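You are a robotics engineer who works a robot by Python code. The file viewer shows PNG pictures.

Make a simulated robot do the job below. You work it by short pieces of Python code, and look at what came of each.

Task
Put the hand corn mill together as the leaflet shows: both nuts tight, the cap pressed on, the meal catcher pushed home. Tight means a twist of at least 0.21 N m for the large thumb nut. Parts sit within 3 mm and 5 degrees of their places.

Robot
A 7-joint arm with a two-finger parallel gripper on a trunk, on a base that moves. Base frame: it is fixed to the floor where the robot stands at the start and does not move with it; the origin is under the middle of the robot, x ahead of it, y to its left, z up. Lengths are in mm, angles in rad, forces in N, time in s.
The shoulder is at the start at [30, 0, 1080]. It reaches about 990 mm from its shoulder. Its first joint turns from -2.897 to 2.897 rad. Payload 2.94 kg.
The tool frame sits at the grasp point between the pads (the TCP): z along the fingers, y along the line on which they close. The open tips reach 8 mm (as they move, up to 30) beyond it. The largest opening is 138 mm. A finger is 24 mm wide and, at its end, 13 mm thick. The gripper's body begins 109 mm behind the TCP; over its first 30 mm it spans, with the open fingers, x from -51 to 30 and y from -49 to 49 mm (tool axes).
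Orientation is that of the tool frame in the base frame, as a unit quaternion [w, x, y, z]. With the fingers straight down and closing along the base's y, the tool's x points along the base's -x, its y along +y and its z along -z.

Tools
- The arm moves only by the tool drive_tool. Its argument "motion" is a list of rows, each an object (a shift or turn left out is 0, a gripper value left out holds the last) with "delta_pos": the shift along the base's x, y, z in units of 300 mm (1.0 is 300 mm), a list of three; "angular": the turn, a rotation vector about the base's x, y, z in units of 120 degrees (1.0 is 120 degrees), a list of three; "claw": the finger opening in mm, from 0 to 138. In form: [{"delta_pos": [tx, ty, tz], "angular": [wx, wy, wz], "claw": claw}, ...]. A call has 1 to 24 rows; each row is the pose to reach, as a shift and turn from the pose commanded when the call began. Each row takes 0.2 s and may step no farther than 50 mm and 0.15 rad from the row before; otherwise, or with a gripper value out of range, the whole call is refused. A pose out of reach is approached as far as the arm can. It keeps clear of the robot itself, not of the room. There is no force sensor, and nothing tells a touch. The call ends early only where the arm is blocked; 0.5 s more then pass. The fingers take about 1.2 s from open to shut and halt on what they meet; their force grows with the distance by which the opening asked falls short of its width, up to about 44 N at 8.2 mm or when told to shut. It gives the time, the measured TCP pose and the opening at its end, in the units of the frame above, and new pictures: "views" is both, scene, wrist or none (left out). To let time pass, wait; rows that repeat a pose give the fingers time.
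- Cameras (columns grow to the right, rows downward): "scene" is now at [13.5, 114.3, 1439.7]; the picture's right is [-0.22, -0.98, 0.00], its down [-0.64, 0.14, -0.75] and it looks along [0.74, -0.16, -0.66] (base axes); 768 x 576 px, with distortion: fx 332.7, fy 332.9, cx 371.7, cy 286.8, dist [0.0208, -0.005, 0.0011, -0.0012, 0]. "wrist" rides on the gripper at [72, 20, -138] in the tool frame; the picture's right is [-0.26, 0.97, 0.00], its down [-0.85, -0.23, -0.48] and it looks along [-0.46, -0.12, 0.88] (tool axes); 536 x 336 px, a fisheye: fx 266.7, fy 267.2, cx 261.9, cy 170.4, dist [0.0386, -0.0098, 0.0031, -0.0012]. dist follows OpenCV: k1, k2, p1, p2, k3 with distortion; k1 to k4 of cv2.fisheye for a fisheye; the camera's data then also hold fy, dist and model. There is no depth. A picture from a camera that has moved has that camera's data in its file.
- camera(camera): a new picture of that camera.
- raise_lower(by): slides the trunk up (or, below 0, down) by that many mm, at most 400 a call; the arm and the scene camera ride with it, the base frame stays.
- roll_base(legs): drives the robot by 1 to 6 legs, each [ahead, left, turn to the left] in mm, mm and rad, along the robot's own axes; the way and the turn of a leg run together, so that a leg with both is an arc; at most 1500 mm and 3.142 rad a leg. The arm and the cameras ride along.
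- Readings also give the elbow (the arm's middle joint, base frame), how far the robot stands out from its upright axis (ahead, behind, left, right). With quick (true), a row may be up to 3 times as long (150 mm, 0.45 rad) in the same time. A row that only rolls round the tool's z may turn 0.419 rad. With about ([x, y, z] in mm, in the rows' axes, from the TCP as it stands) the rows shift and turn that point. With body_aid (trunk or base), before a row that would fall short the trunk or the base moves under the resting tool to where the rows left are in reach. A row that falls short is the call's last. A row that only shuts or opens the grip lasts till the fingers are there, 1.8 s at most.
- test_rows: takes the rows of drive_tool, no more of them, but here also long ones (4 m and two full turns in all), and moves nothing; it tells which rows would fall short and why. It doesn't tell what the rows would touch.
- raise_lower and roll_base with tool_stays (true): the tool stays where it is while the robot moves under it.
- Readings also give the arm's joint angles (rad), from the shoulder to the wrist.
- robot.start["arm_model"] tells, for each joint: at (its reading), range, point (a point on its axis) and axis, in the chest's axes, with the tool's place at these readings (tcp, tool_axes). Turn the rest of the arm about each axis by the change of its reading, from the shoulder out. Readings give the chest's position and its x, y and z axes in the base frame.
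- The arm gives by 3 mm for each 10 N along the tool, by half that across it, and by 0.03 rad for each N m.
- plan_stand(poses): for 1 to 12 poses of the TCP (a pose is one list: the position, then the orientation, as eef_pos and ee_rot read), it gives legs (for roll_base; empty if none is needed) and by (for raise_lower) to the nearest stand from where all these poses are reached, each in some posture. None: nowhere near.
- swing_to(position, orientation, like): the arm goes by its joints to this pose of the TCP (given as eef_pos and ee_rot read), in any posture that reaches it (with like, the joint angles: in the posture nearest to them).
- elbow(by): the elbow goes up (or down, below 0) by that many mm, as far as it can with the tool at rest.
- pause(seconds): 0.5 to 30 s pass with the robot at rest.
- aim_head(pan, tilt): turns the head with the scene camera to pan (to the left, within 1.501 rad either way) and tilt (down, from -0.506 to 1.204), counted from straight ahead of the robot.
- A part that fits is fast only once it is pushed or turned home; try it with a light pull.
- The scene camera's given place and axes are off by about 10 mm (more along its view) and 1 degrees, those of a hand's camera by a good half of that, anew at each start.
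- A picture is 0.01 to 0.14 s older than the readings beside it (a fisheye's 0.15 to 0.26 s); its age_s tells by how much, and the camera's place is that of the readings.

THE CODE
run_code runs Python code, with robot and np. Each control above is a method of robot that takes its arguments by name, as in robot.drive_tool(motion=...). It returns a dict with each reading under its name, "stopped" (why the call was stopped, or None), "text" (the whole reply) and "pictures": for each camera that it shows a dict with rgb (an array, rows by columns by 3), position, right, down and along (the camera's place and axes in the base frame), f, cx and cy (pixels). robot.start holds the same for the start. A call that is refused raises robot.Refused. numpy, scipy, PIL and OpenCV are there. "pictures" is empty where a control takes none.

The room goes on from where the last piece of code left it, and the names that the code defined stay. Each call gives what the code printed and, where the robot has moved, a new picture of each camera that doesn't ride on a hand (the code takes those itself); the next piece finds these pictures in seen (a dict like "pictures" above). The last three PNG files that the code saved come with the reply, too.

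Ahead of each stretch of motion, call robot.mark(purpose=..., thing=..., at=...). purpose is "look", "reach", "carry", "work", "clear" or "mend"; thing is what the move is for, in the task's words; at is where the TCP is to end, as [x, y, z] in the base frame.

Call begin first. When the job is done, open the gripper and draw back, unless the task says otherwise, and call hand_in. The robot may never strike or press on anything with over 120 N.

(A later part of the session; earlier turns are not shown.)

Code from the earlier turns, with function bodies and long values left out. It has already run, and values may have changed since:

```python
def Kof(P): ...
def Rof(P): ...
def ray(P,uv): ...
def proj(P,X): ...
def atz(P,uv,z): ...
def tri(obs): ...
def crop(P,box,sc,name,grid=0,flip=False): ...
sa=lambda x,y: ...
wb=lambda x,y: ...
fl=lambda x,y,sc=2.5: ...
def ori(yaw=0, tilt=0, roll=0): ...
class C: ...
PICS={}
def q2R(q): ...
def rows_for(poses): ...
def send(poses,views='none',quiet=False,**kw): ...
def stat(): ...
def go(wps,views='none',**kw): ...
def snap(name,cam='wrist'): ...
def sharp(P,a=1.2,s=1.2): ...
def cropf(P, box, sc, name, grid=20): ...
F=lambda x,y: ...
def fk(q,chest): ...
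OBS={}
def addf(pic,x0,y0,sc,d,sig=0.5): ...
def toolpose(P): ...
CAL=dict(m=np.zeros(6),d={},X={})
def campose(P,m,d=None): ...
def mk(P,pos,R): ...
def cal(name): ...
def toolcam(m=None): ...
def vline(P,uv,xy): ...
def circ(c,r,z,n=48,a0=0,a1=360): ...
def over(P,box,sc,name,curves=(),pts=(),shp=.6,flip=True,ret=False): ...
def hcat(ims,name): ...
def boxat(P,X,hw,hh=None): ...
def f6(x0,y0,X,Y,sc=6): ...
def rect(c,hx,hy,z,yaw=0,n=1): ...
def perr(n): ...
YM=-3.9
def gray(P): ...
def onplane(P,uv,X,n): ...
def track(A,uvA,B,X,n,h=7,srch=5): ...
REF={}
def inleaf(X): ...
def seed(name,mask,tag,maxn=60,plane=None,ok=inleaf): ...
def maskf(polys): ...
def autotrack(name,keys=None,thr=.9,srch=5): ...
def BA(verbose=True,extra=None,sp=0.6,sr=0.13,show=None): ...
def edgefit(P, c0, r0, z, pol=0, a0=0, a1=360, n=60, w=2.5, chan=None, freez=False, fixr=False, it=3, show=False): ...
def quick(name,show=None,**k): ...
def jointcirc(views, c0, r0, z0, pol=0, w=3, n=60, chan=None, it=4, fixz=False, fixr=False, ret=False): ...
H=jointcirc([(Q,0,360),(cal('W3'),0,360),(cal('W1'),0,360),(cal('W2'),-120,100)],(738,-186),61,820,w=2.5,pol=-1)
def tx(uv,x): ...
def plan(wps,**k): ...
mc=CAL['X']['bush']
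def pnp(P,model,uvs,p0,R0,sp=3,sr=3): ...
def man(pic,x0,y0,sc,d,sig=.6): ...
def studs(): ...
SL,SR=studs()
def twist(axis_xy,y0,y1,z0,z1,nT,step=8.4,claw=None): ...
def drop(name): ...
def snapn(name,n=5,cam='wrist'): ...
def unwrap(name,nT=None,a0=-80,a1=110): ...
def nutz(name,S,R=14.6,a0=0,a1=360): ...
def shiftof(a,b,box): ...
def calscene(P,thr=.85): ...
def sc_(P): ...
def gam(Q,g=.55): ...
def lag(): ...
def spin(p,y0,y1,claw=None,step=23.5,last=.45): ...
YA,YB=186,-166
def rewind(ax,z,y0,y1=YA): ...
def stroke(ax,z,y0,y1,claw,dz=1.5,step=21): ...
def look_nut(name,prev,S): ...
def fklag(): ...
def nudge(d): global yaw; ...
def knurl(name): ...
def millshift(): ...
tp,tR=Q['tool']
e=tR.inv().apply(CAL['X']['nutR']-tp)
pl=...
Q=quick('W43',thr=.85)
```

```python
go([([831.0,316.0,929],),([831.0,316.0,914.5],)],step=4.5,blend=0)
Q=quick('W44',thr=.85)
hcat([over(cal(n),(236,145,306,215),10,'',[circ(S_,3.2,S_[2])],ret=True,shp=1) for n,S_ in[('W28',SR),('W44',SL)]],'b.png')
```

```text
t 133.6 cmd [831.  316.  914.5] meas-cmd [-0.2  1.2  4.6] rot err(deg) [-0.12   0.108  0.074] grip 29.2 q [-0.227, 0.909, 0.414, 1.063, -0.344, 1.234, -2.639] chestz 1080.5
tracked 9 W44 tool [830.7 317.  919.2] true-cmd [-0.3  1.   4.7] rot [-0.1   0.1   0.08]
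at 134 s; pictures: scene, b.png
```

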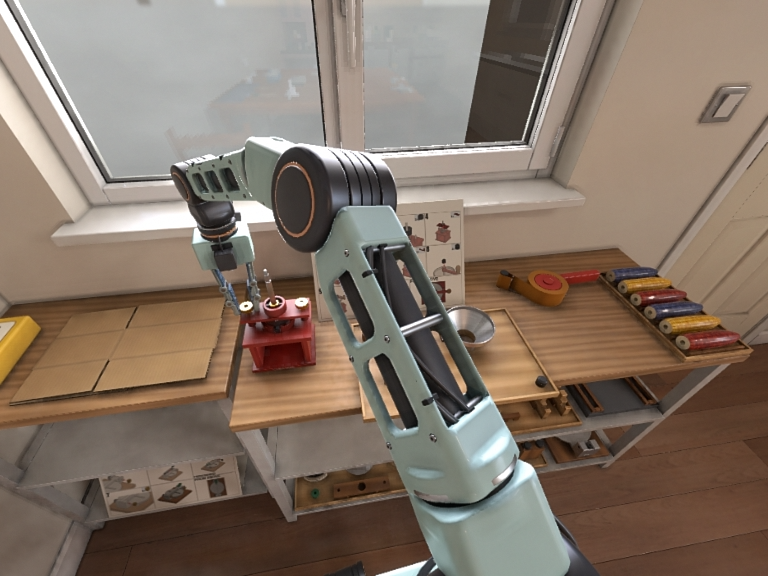

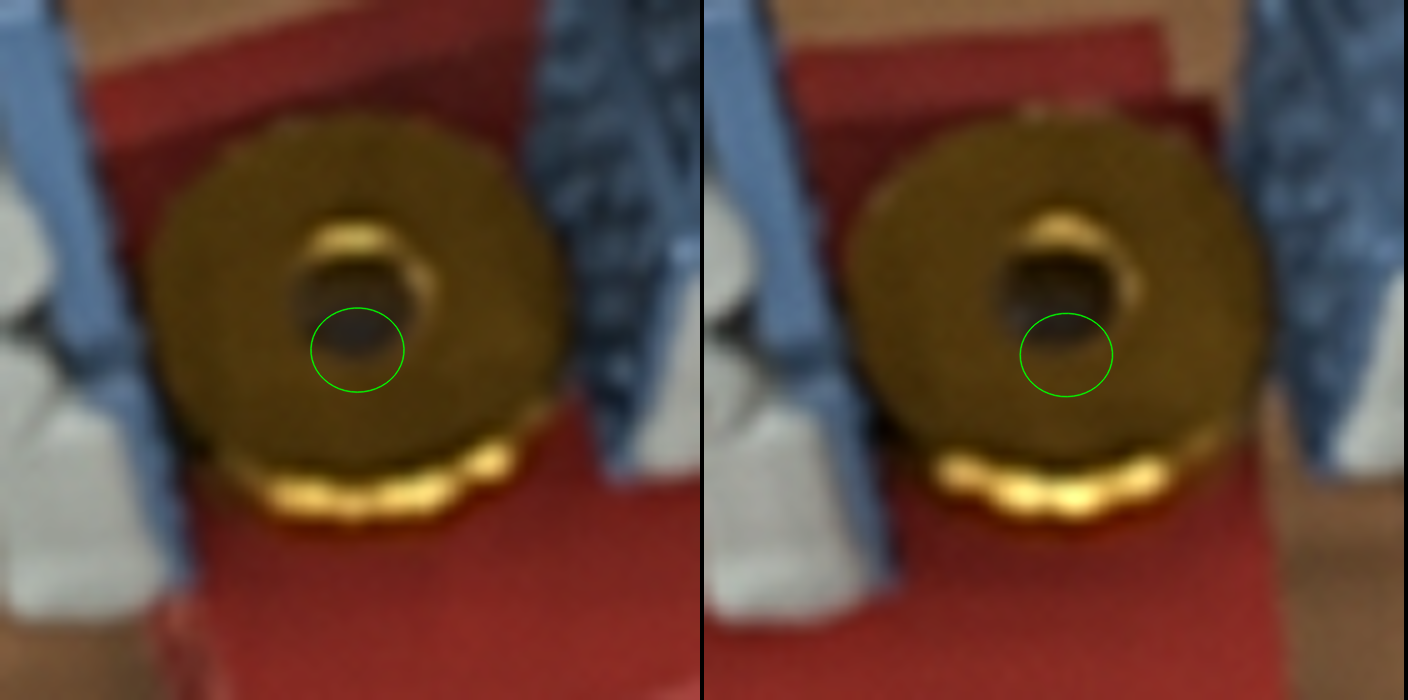

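```python
AX=np.array([830.1,316.4])
robot.mark(purpose='work',thing='second thumb nut',at=[830,317,912])
p=np.array([830.4,316.2,915.5])
send([(p,C.R,None)]+spin(p,YA,YB,step=20));print('lag',lag())
rewind(AX,916.6,YB);stat();assert not C.last['stopped']
stroke(AX,916.6,YA,YB,27,dz=1.4);print('lag',lag())
rewind(AX,915.2,YB);stat()
Q=quick('W45',thr=.85);print(*nutz('W45',SL))
hcat([over(cal(n),(236,145,306,215),10,'',[circ(S_,3.2,S_[2])],ret=True,shp=1) for n,S_ in[('W34',SR),('W45',SL)]],'b.png')
```

```text
t 138.0 cmd [830.4 316.2 915.5] meas-cmd [-0.4  0.3  0.3] rot err(deg) [ 0.241 -0.086 -0.105] grip 29.2 q [-0.799, 0.995, -0.78, 1.077, 0.667, 1.3, 2.998] chestz 1080.6
lag -0.10517850952885628
t 142.3 cmd [830.1 316.4 916.6] meas-cmd [-1.3 -0.2  1.2] rot err(deg) [ 0.012 -0.229  0.074] grip 36.7 q [-0.239, 0.895, 0.38, 1.079, -0.314, 1.22, -2.653] chestz 1079.0
t 146.9 cmd [830.1 316.4 915.2] meas-cmd [-0.7  0.8  0.1] rot err(deg) [ 0.1    0.128 -0.219] grip 29.4 q [-0.81, 1.007, -0.806, 1.077, 0.689, 1.309, 2.99] chestz 1079.6
lag -0.2189032102521627
t 151.5 cmd [830.1 316.4 915.2] meas-cmd [ 0.9 -0.2  0.4] rot err(deg) [-0.337 -0.132  0.074] grip 35.9 q [-0.241, 0.904, 0.382, 1.075, -0.323, 1.216, -2.648] chestz 1080.5
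tracked 8 W45 tool [831.7 316.7 915.7] true-cmd [1.6 0.3 0.5] rot [-0.27 -0.19  0.11]
[829.612 317.166 895.739  15.024   0.257  90.   ] [829.82  317.135 896.153] [-2.082 -0.741 19.991] (np.float64(272.1850321931248), np.float64(173.28456265361976))
at 152 s; pictures: scene, b.png
```

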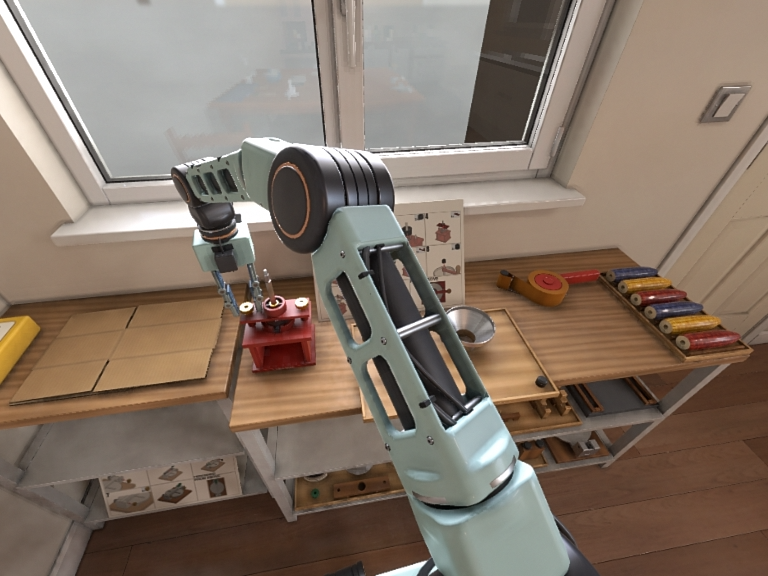

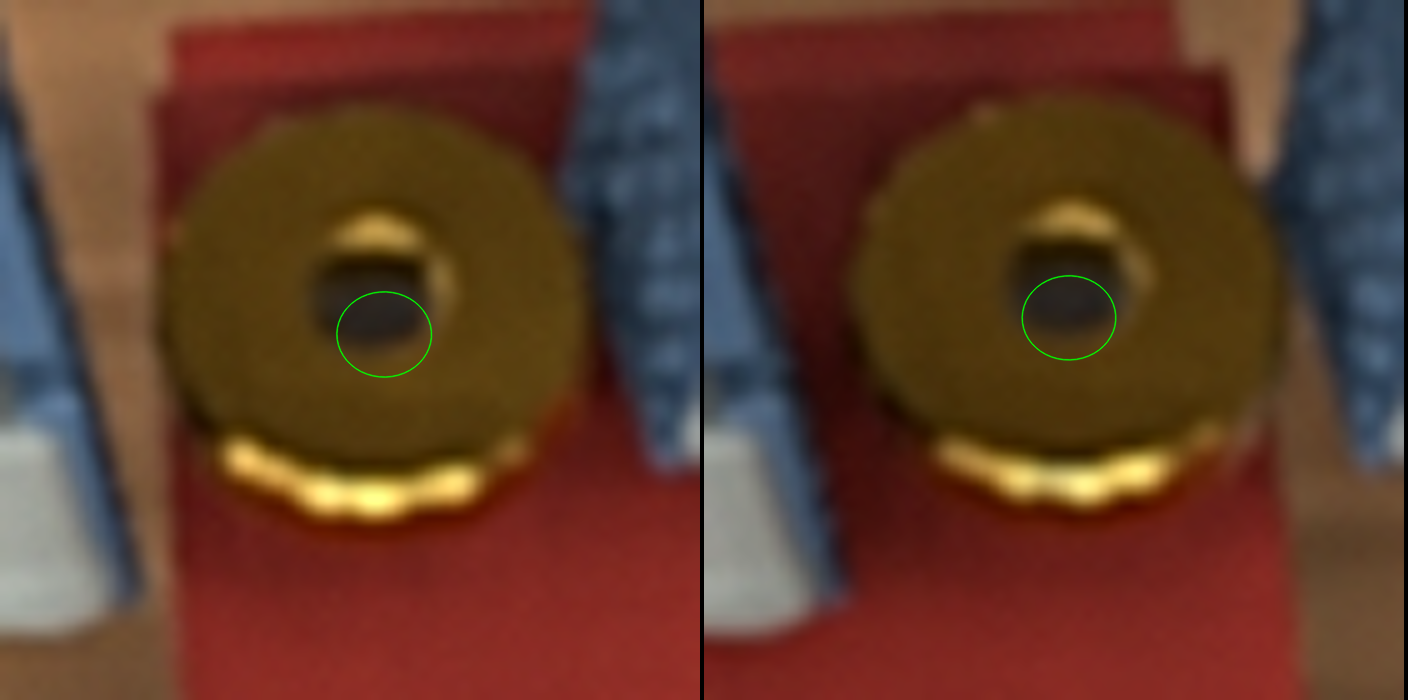

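```python
AX=np.array([829.8,316.6])
stroke(AX,915.0,186,-160,27,dz=1.4);print('lag',lag())
assert lag()<.3
rewind(AX,913.6,-160,194);stat()
stroke(AX,913.6,194,-160,27.4,dz=1.3);print('lag',lag(),fklag())
rewind(AX,912.5,-160,186);stat();print('free',lag(),fklag())
Q=quick('W46',thr=.85);print(*nutz('W46',SL));millshift()
hcat([over(cal(n),(236,145,306,215),10,'',[circ(S_,3.2,S_[2])],ret=True,shp=1) for n,S_ in[('W38',SR),('W46',SL)]],'b.png')
```

```text
t 156.6 cmd [829.8 316.6 913.6] meas-cmd [-0.4  1.9  0. ] rot err(deg) [ 0.133 -0.093 -0.19 ] grip 29.8 q [-0.817, 1.009, -0.812, 1.086, 0.693, 1.3, 2.885] chestz 1082.1
lag -0.18984147037645344
t 161.2 cmd [829.8 316.6 913.6] meas-cmd [0.1 0.2 0.6] rot err(deg) [-0.227 -0.028  0.009] grip 36.0 q [-0.25, 0.901, 0.365, 1.079, -0.307, 1.213, -2.793] chestz 1078.9
t 165.9 cmd [829.8 316.6 912.3] meas-cmd [-1.6  1.1  0.9] rot err(deg) [ 0.299  0.285 -0.303] grip 29.4 q [-0.82, 1.018, -0.831, 1.08, 0.714, 1.314, 2.875] chestz 1078.8
lag -0.302753921090767 -0.22135629752600852
t 170.5 cmd [829.8 316.6 912.5] meas-cmd [ 2.5 -0.4  0.9] rot err(deg) [-0.    -0.     0.074] grip 35.4 q [-0.269, 0.897, 0.323, 1.075, -0.269, 1.21, -2.677] chestz 1078.8
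free 0.07373789678888515 0.18349525096261973
tracked 9 W46 tool [831.5 316.  913.8] true-cmd [ 1.7 -0.6  1.3] rot [-0.02  0.05  0.1 ]
[829.377 316.27  893.781  14.282   0.294  92.   ] [829.682 316.223 894.383] [-2.024 -0.495 20.002] (np.float64(271.8569892987437), np.float64(173.4560576434225))
mill shift px [(0.96, [-0.12, -0.36]), (1.0, [-0.07, -0.09]), (1.0, [-0.14, -0.1]), (0.59, [-0.55, 0.54])]
at 171 s; pictures: scene, b.png
```

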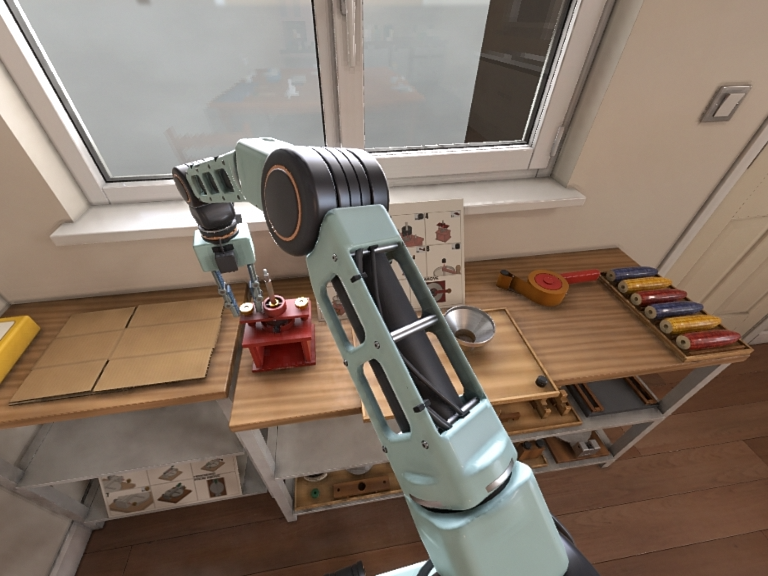

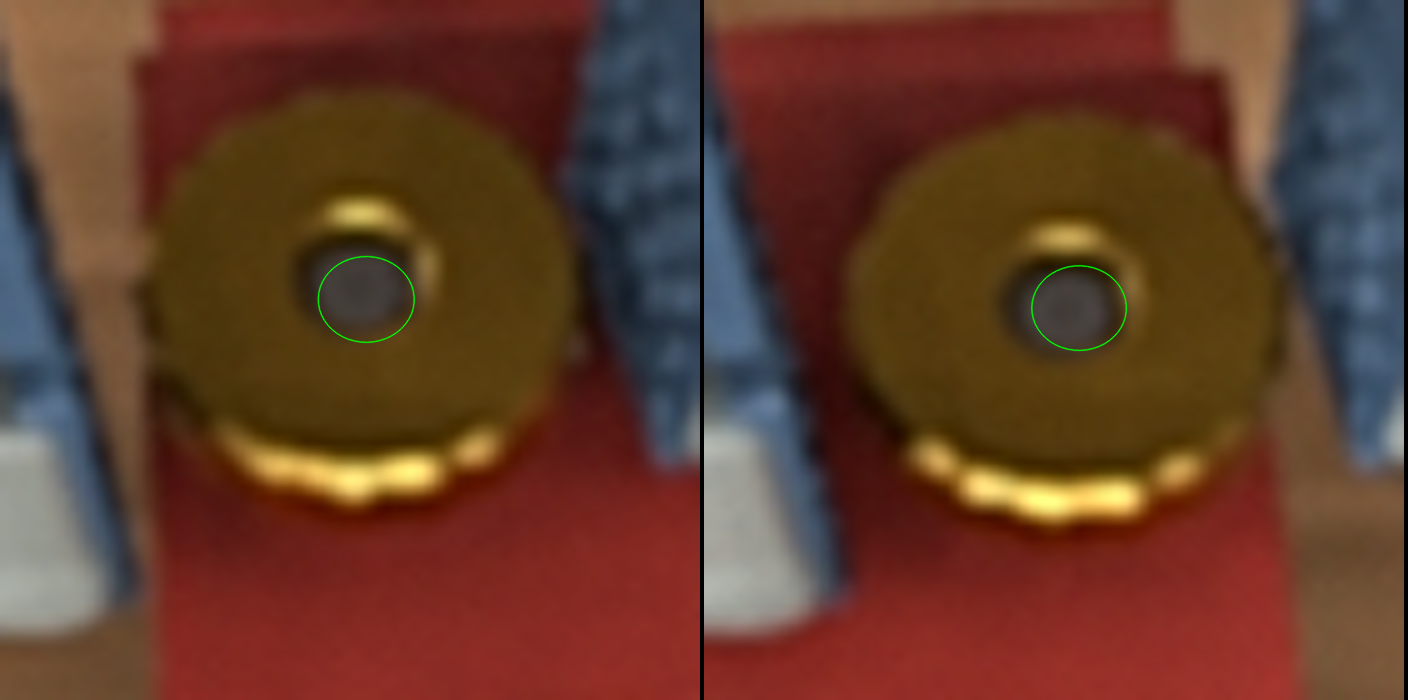

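```python
p=np.array([829.0,316.8,912.0]);yaw=186
send([(p,C.R,15)],quiet=True)
def nudge(d):
    global yaw
    n=max(3,int(d/10)+1);w=np.ones(n);w[-1]=.4;s=np.cumsum(w)/w.sum()
    send([(C.p,ori(yaw-d*t),None) for t in s],quiet=True);yaw-=d;L=(lag()+fklag())/2;print('yaw',yaw,'lag',round(lag(),2),round(fklag(),2),'grip',C.last['gripper_width'],np.array(C.last['eef_pos'])-C.p);return L
L=nudge(60)
for i in range(7):
    if L>.88 or yaw<-110: break
    L=nudge(40 if L<.35 else (30 if L<.65 else 20))
millshift()
Q=quick('W47',thr=.85,srch=6);drop('W47')
over(Q,(0,0,536,336),3,'c.png',[rect(mc,60,75.2,838.6,YM,8),rect(mc,28,75,878.6,YM,8)],[SL[:3],SR[:3],CAL['X']['hold'],CAL['X']['crank'],CAL['X']['tBL']])
```

```text
yaw 126 lag 0.36 0.28 grip 30.0 [ 0.5 -1.   0.9]
yaw 86 lag 0.68 0.82 grip 30.0 [-0.5 -0.8  1.5]
yaw 66 lag 0.74 0.72 grip 30.0 [-1.  -0.8  1.4]
yaw 46 lag 0.52 0.46 grip 28.8 [1.1 1.  0.4]
yaw 16 lag 1.14 1.11 grip 28.9 [0.9 0.7 0.3]
mill shift px [(0.97, [0.08, -0.41]), (1.0, [0.09, -0.09]), None, (0.69, [-6.89, -15.23])]
tracked 24 W47 tool [831.9 317.4 911.7] true-cmd [ 2.9  0.6 -0.3] rot [ 0.02 -0.14  2.16]
at 177 s; pictures: scene, c.png
```

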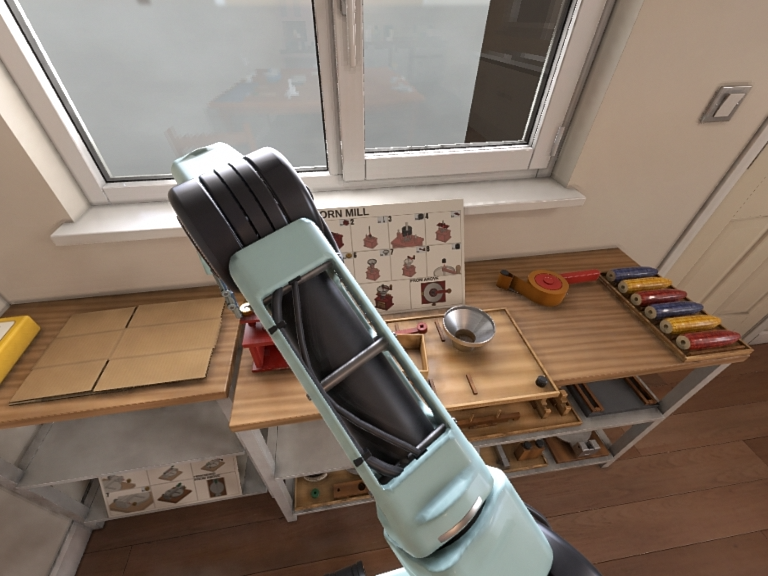

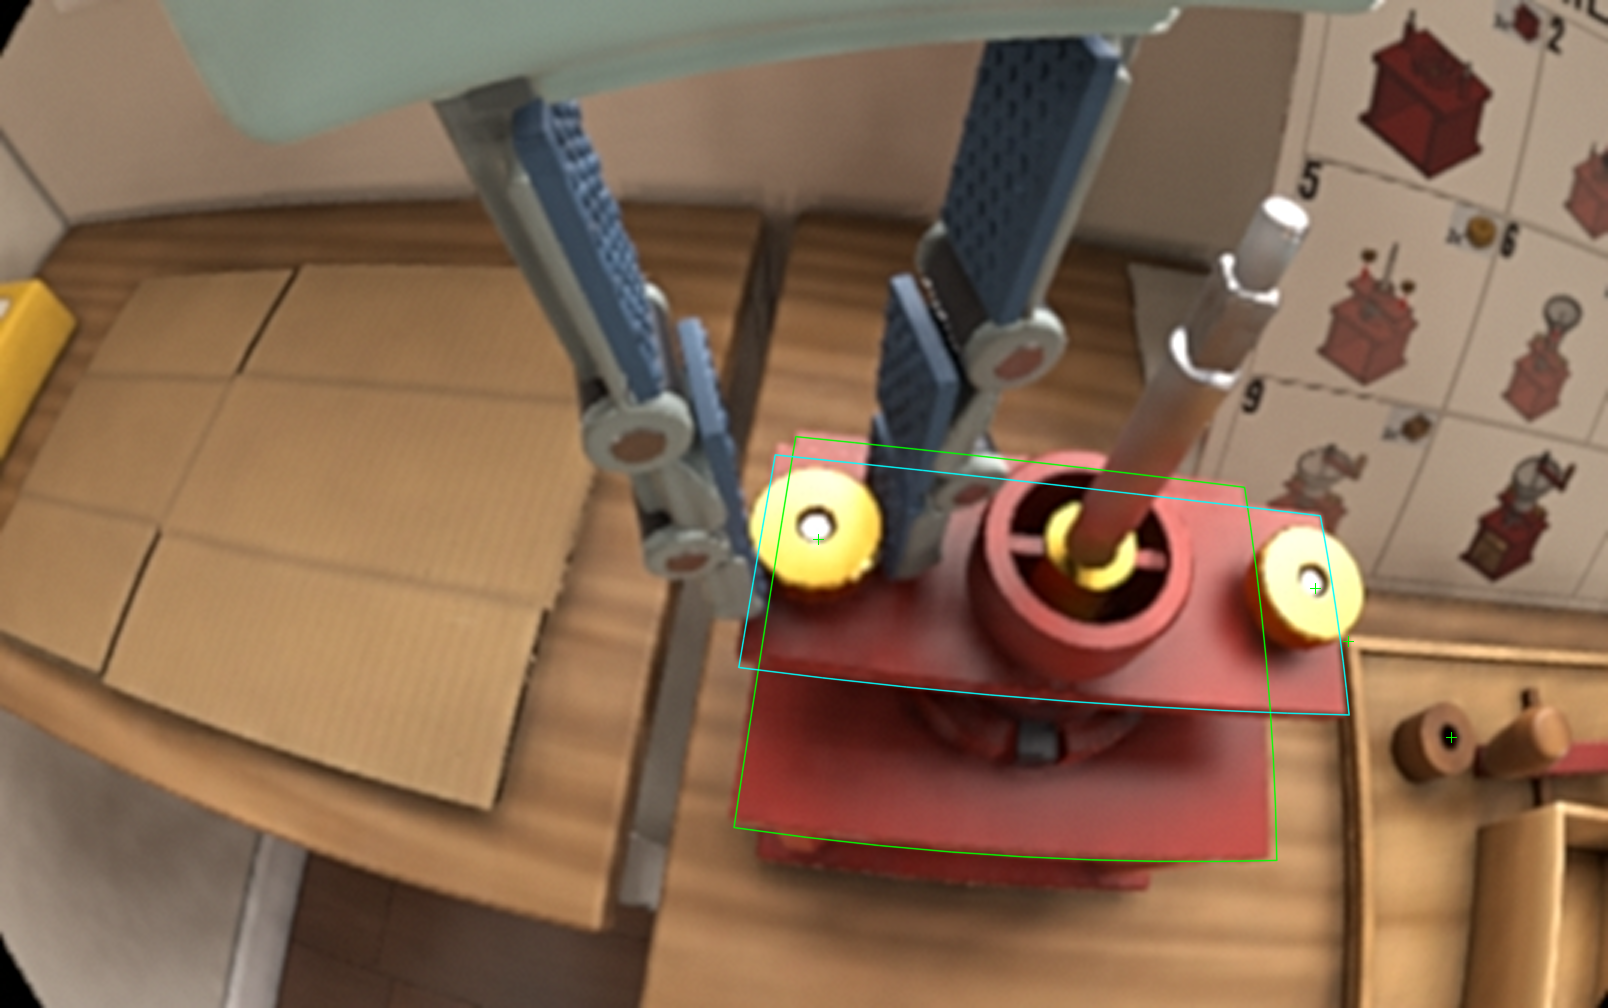

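```python
robot.mark(purpose='clear',thing='second thumb nut',at=[770,315,960])
send([(C.p,C.R,37)],quiet=True);print('free lag',lag(),fklag())
Q=quick('W48',thr=.85)
over(Q,(230,130,470,310),6,'c.png',[rect(mc,60,75.2,838.6,YM,8),rect(mc,28,75,878.6,YM,8),circ(SL,14.6,894.4),circ(SR,14.6,894.4)],[SL[:3],SR[:3],CAL['X']['hold'],CAL['X']['tBL']])
pl=plan([([829,317,945],),([755,312,965],ori(8),50),([742,60,940],ori(YM),120),([738.6,-188.5,915],None,138),([738.6,-188.5,870],)],blend=30)
robot.mark(purpose='reach',thing='hopper',at=[738.6,-188.5,817])
send(pl)
Q=quick('W49',thr=.85)
H=jointcirc([(Q,0,360),(cal('W10'),0,360),(cal('W3'),0,360),(cal('W40'),100,330),(cal('W17'),-170,30),(cal('W2'),-120,100)],H,62.4,819,w=2,pol=0);print('hopper',H)
HI=jointcirc([(Q,0,360),(cal('W10'),0,360),(cal('W3'),0,360),(cal('W2'),-120,100)],H,25.5,772,w=4,pol=1);print('throat',HI)
over(Q,(0,0,536,336),3,'a.png',[circ(H,H[3],H[2]),circ(HI,HI[3],HI[2]),circ(HI,HI[3],746)],[CAL['X'][k] for k in['crank','cap','tFR','tBR','dFR']])
```

```text
free lag -0.1288991738159859 -0.19909600476660688
tracked 26 W48 tool [828.9 314.7 911.8] true-cmd [-0.1 -2.1 -0.2] rot [ 0.03 -0.1  -0.05]
t 181.5 cmd [ 738.6 -188.5  870. ] meas-cmd [ 0.6  1.8 -2.6] rot err(deg) [ 0.115 -0.004  0.116] grip 138.2 q [0.143, 0.723, -0.445, 1.593, 0.37, 0.913, -0.653] chestz 1079.2
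tracked 28 W49 tool [ 739.6 -187.3  870.2] true-cmd [1.  1.2 0.2] rot [ 0.34 -0.25 -0.01]
hopper [ 737.73  -188.507  818.96    62.109    0.423  351.   ]
throat [ 737.695 -188.331  769.631   25.139    0.296  223.   ]
at 181 s; pictures: scene, c.png, a.png
```

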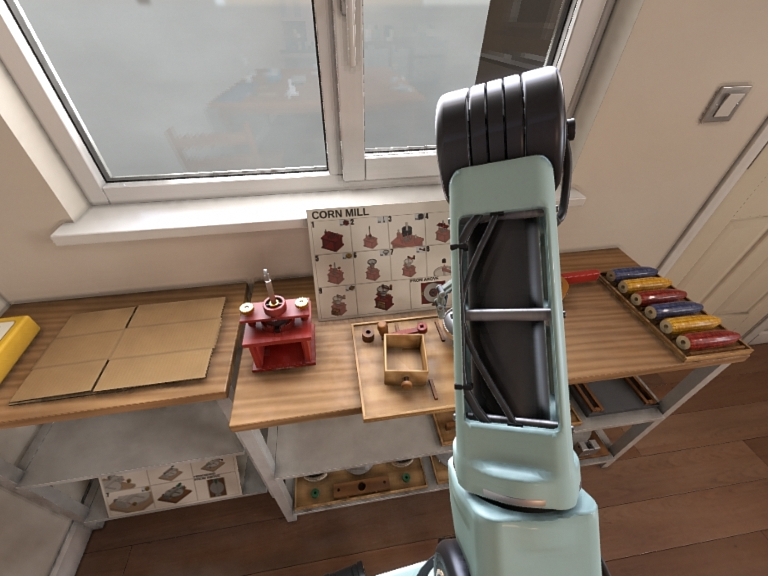

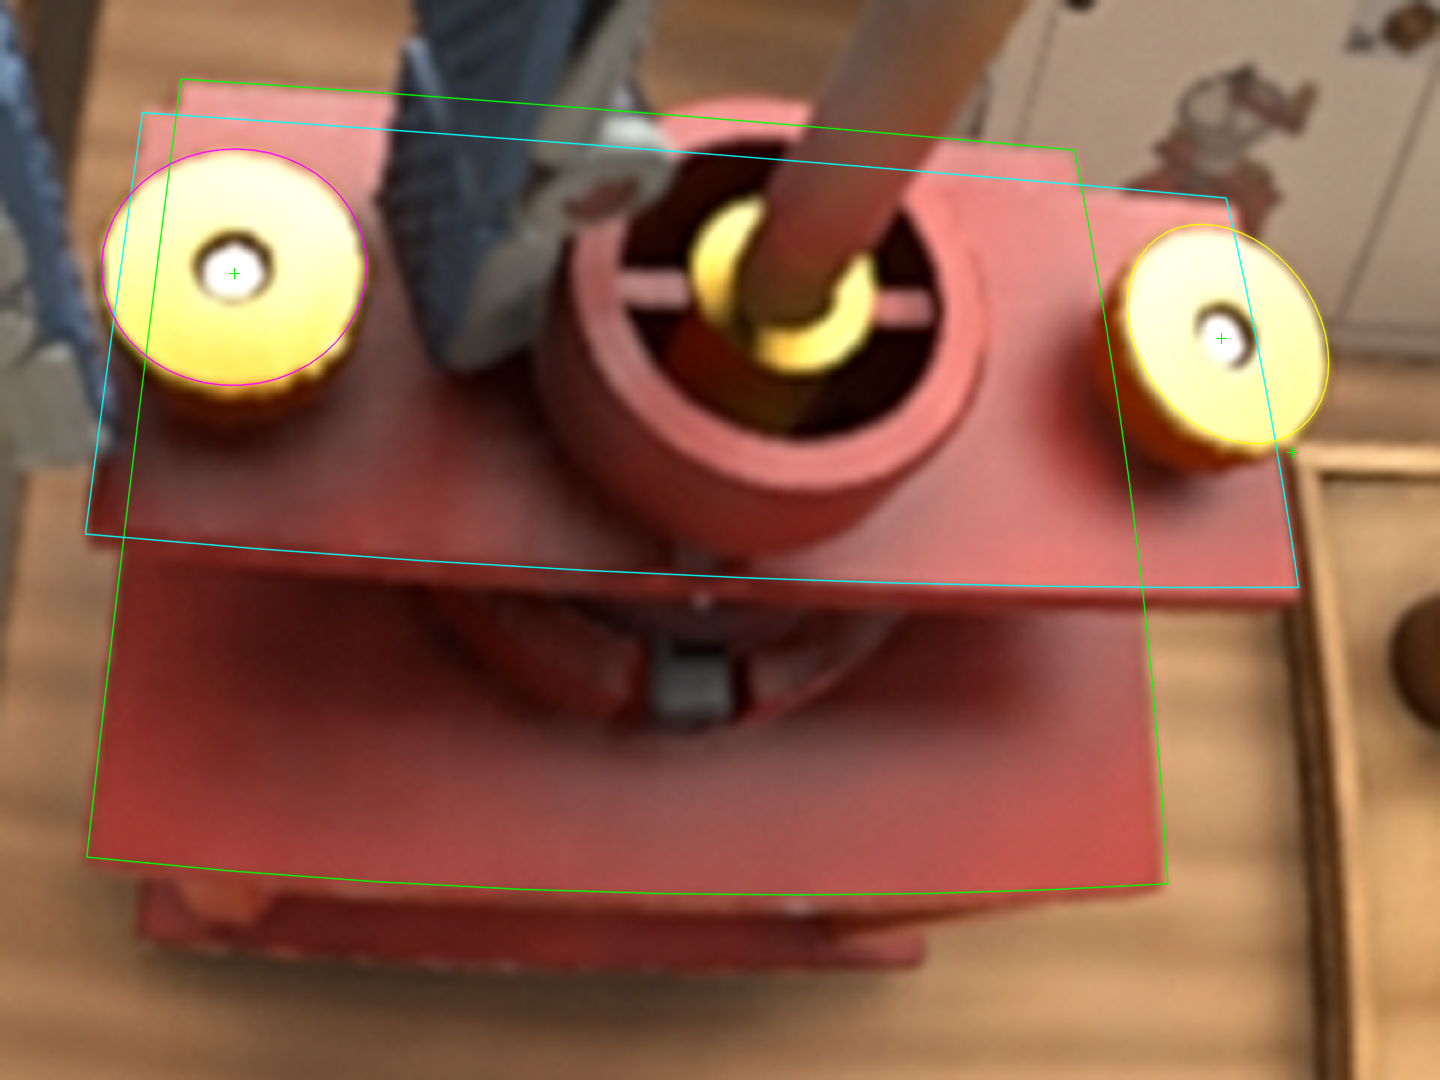

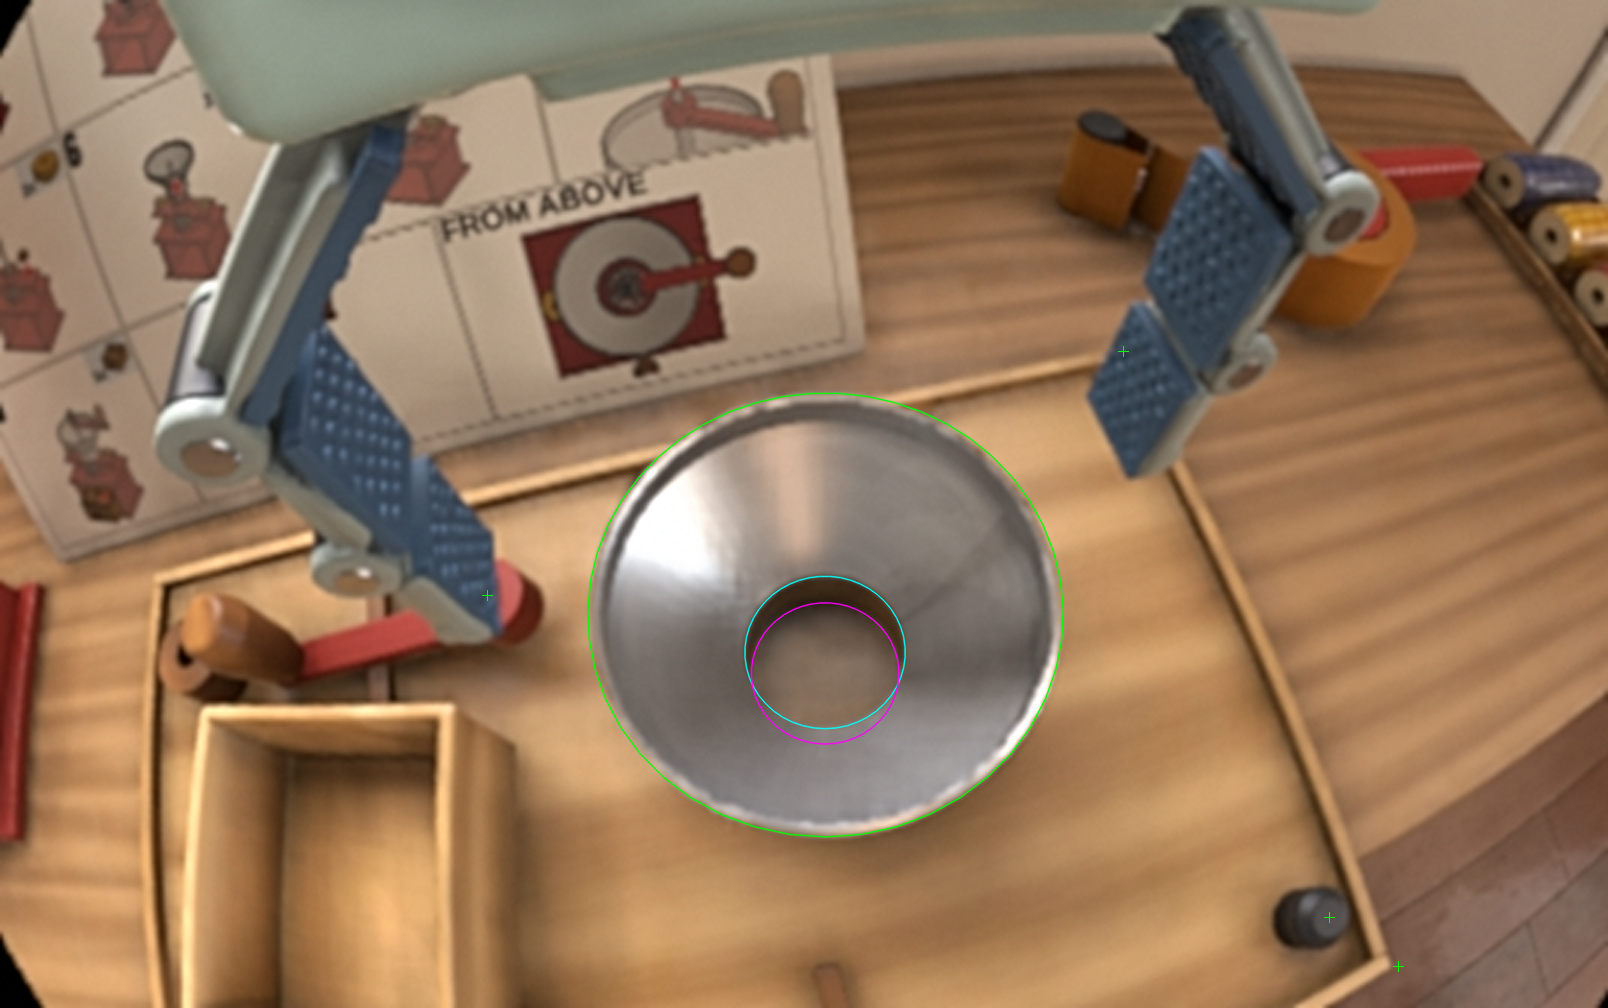

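```python
go([([737.2,-189.3,817],)],step=20)
Q=quick('W50',thr=.85);tp,tR=Q['tool'];e=tR.inv().apply(H[:3]-tp);print(e)
p=C.p+np.r_[H[:2]-tp[:2],0]*.8
send([(p,C.R,131),(p,C.R,110)])
Q=quick('W51',thr=.85);tp,tR=Q['tool']
h1=jointcirc([(Q,0,360)],H,62.1,H[2],w=2,pol=0,fixz=True);h2=jointcirc([(Q,0,360)],HI,25.1,HI[2],w=2,pol=1,fixz=True);print(h1,h2)
hopT=[tR.inv().apply(h[:3]-tp) for h in(h1,h2)];print(hopT)
over(Q,(100,60,460,320),4,'a.png',[circ(h1,h1[3],h1[2]),circ(h2,h2[3],h2[2])])
```

```text
t 182.6 cmd [ 737.2 -189.3  817. ] meas-cmd [-0.4 -0.2 -1.2] rot err(deg) [0.    0.    0.116] grip 138.2 q [0.176, 0.803, -0.405, 1.613, 0.403, 0.81, -0.682] chestz 1079.2
tracked 17 W50 tool [ 737.6 -189.8  817.5] true-cmd [ 0.4 -0.5  0.5] rot [ 0.04 -0.06  0.01]
[-0.079  1.254 -1.497]
t 183.6 cmd [ 737.33  -188.304  817.   ] meas-cmd [0.17  0.004 0.1  ] rot err(deg) [ 0.111 -0.118  0.001] grip 122.8 q [0.175, 0.801, -0.405, 1.614, 0.403, 0.81, -0.681] chestz 1079.2
tracked 21 W51 tool [ 737.5 -189.   816.6] true-cmd [ 0.1 -0.7 -0.4] rot [ 0.02  0.02 -0.03]
[ 736.513 -189.297  818.96    60.924    0.293   60.   ] [ 737.716 -188.858  769.631   25.41     0.104   54.   ]
[array([ 0.921, -0.341, -2.365]), array([-0.272,  0.166, 46.963])]
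at 184 s; pictures: scene, a.png
```

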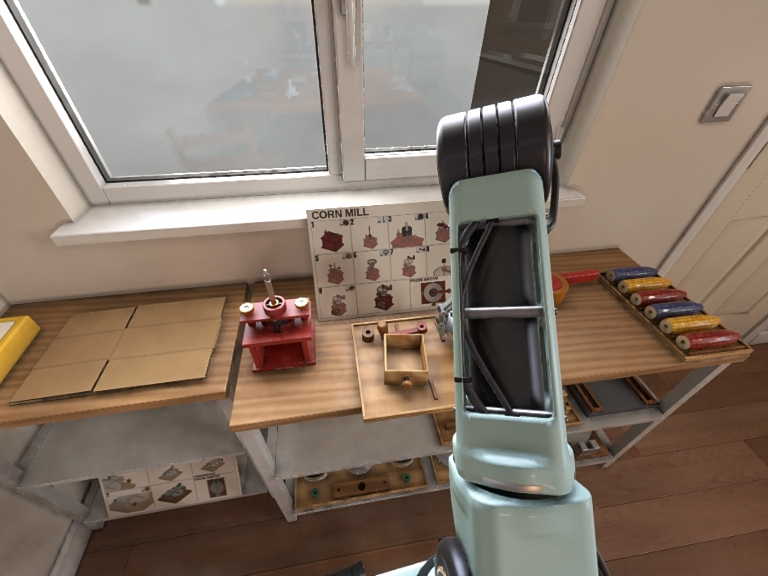

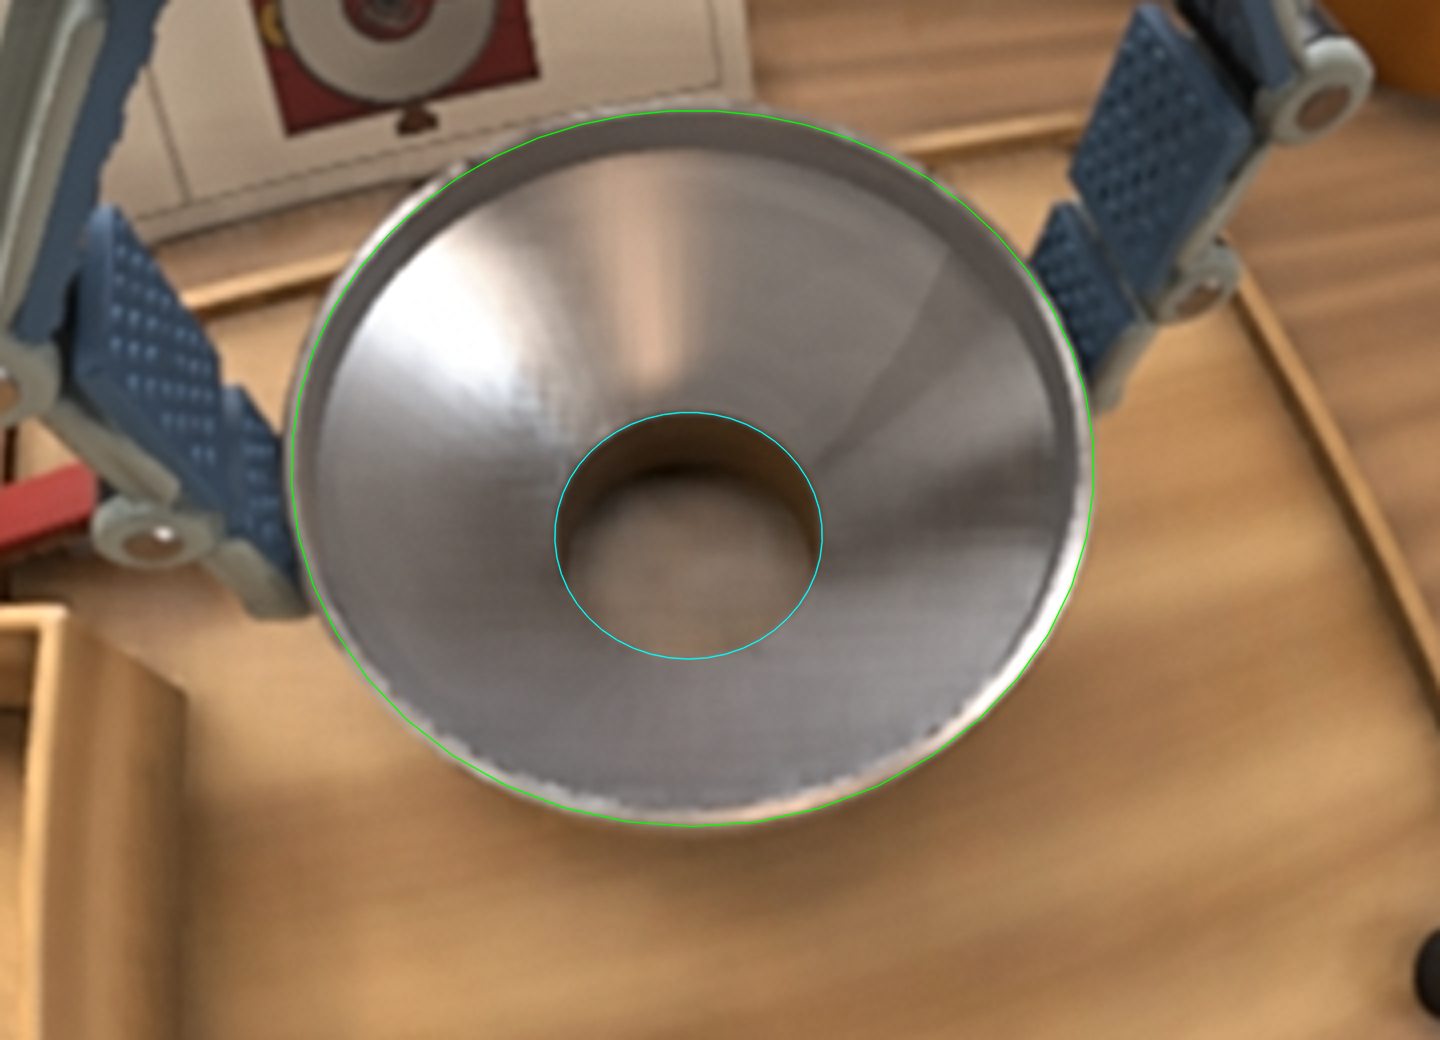

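```python
robot.mark(purpose='carry',thing='hopper',at=[825.6,256.6,949])
mc=np.array([825.7,256.7,838.6])
pl=plan([([738,-187,890],),([790,100,1088],),([825.5,256.5,1088],),([825.5,256.5,1030],)],blend=22)[:-1]
pl+=[(np.array([825.5,256.5,z]),C.R,None) for z in(1025,1000,984,977,975)]
print(np.array([p[0] for p in pl[-12:]]))
send(pl)
Q=quick('W52',thr=.85);tp,tR=Q['tool']
h2=jointcirc([(Q,0,360)],tp,25.4,tp[2]-47,w=2,pol=1,fixz=True);print(h2,tR.inv().apply(h2[:3]-tp))
over(Q,(100,60,460,320),4,'a.png',[circ(h2,h2[3],h2[2]),circ(mc,23.3,898.6),circ(mc,18,898.6),circ(mc,3,992)])
```

```text
[[ 783.28    62.911 1062.412]
 [ 789.381   95.84  1083.096]
 [ 797.662  133.778 1088.   ]
 [ 806.389  172.25  1088.   ]
 [ 815.116  210.722 1088.   ]
 [ 823.708  248.601 1084.597]
 [ 825.5    256.5   1047.752]
 [ 825.5    256.5   1025.   ]
 [ 825.5    256.5   1000.   ]
 [ 825.5    256.5    984.   ]
 [ 825.5    256.5    977.   ]
 [ 825.5    256.5    975.   ]]
t 188.1 cmd [825.5 256.5 975. ] meas-cmd [ 0.1  0.9 -0.2] rot err(deg) [ 0.111 -0.118  0.001] grip 122.8 q [-0.55, 0.759, -0.372, 1.161, 0.265, 1.267, 0.262] chestz 1080.5
tracked 46 W52 tool [825.5 256.8 975.2] true-cmd [0.  0.3 0.2] rot [-0.   -0.02 -0.04]
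[826.03  256.849 928.208  25.315   0.117  59.   ] [-0.484  0.053 47.   ]
at 188 s; pictures: scene, a.png
```

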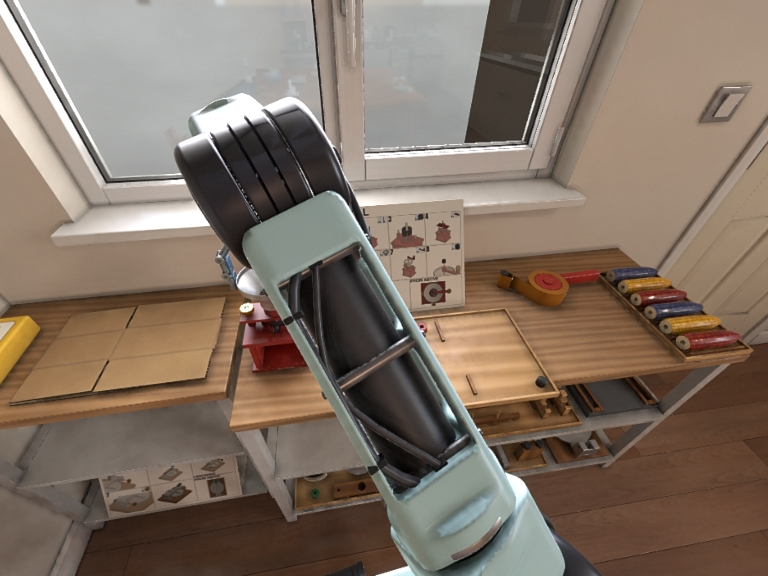

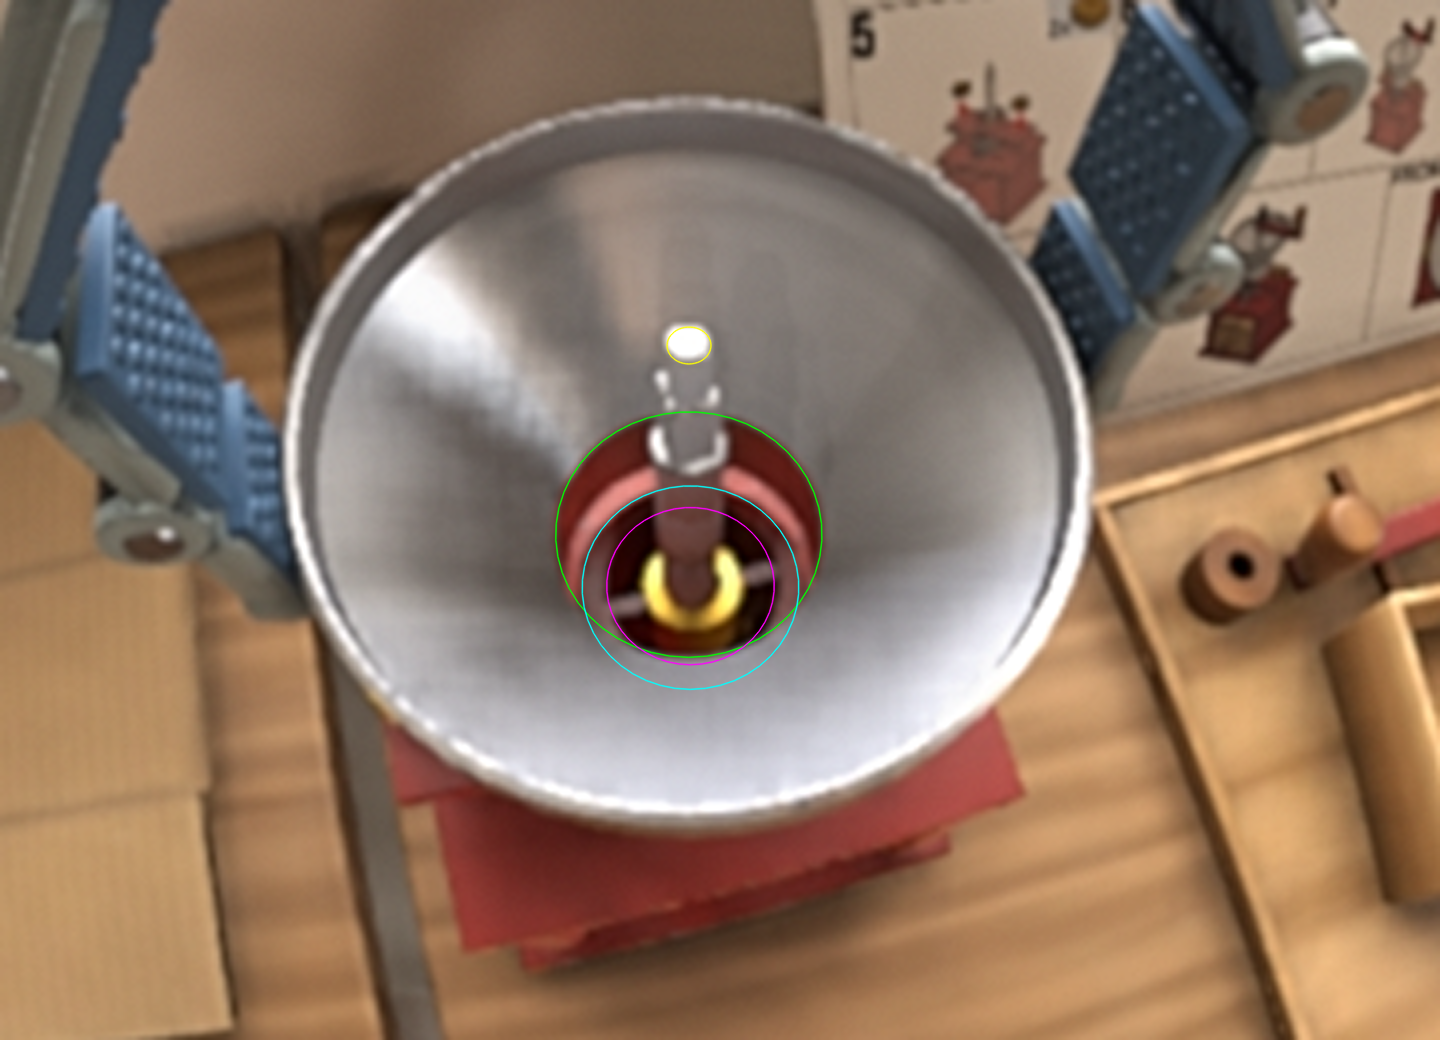

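```python
go([([825.5,256.0,962],)],step=4.5)
if abs(C.last['eef_pos'][2]-962)<2.5:
    go([([825.5,256.0,944],)],step=6)
Q=quick('W53',thr=.85);tp,tR=Q['tool']
h2=jointcirc([(Q,0,360)],tp,25.4,tp[2]-47,w=2,pol=1,fixz=True);print(h2,tR.inv().apply(h2[:3]-tp))
over(Q,(100,60,460,320),4,'a.png',[circ(h2,h2[3],h2[2]),circ(mc,23.3,898.6),circ(mc,62.1,951.6),circ(mc,3,992)])
```

```text
t 189.2 cmd [825.5 256.  962. ] meas-cmd [-0.5  1.1  0.2] rot err(deg) [ 0.     0.    -0.113] grip 122.8 q [-0.55, 0.766, -0.367, 1.183, 0.267, 1.237, 0.26] chestz 1080.5
t 190.4 cmd [825.5 256.  944. ] meas-cmd [-0.2 -0.7  5.6] rot err(deg) [ 0.221 -0.237 -0.113] grip 122.8 q [-0.55, 0.777, -0.361, 1.201, 0.269, 1.208, 0.257] chestz 1081.2
tracked 46 W53 tool [824.7 255.9 950.5] true-cmd [-0.8 -0.1  6.5] rot [ 0.04 -0.1  -0.03]
[824.947 256.372 903.509  25.42    0.167  62.   ] [-0.109  0.409 47.001]
at 190 s; pictures: scene, a.png
```

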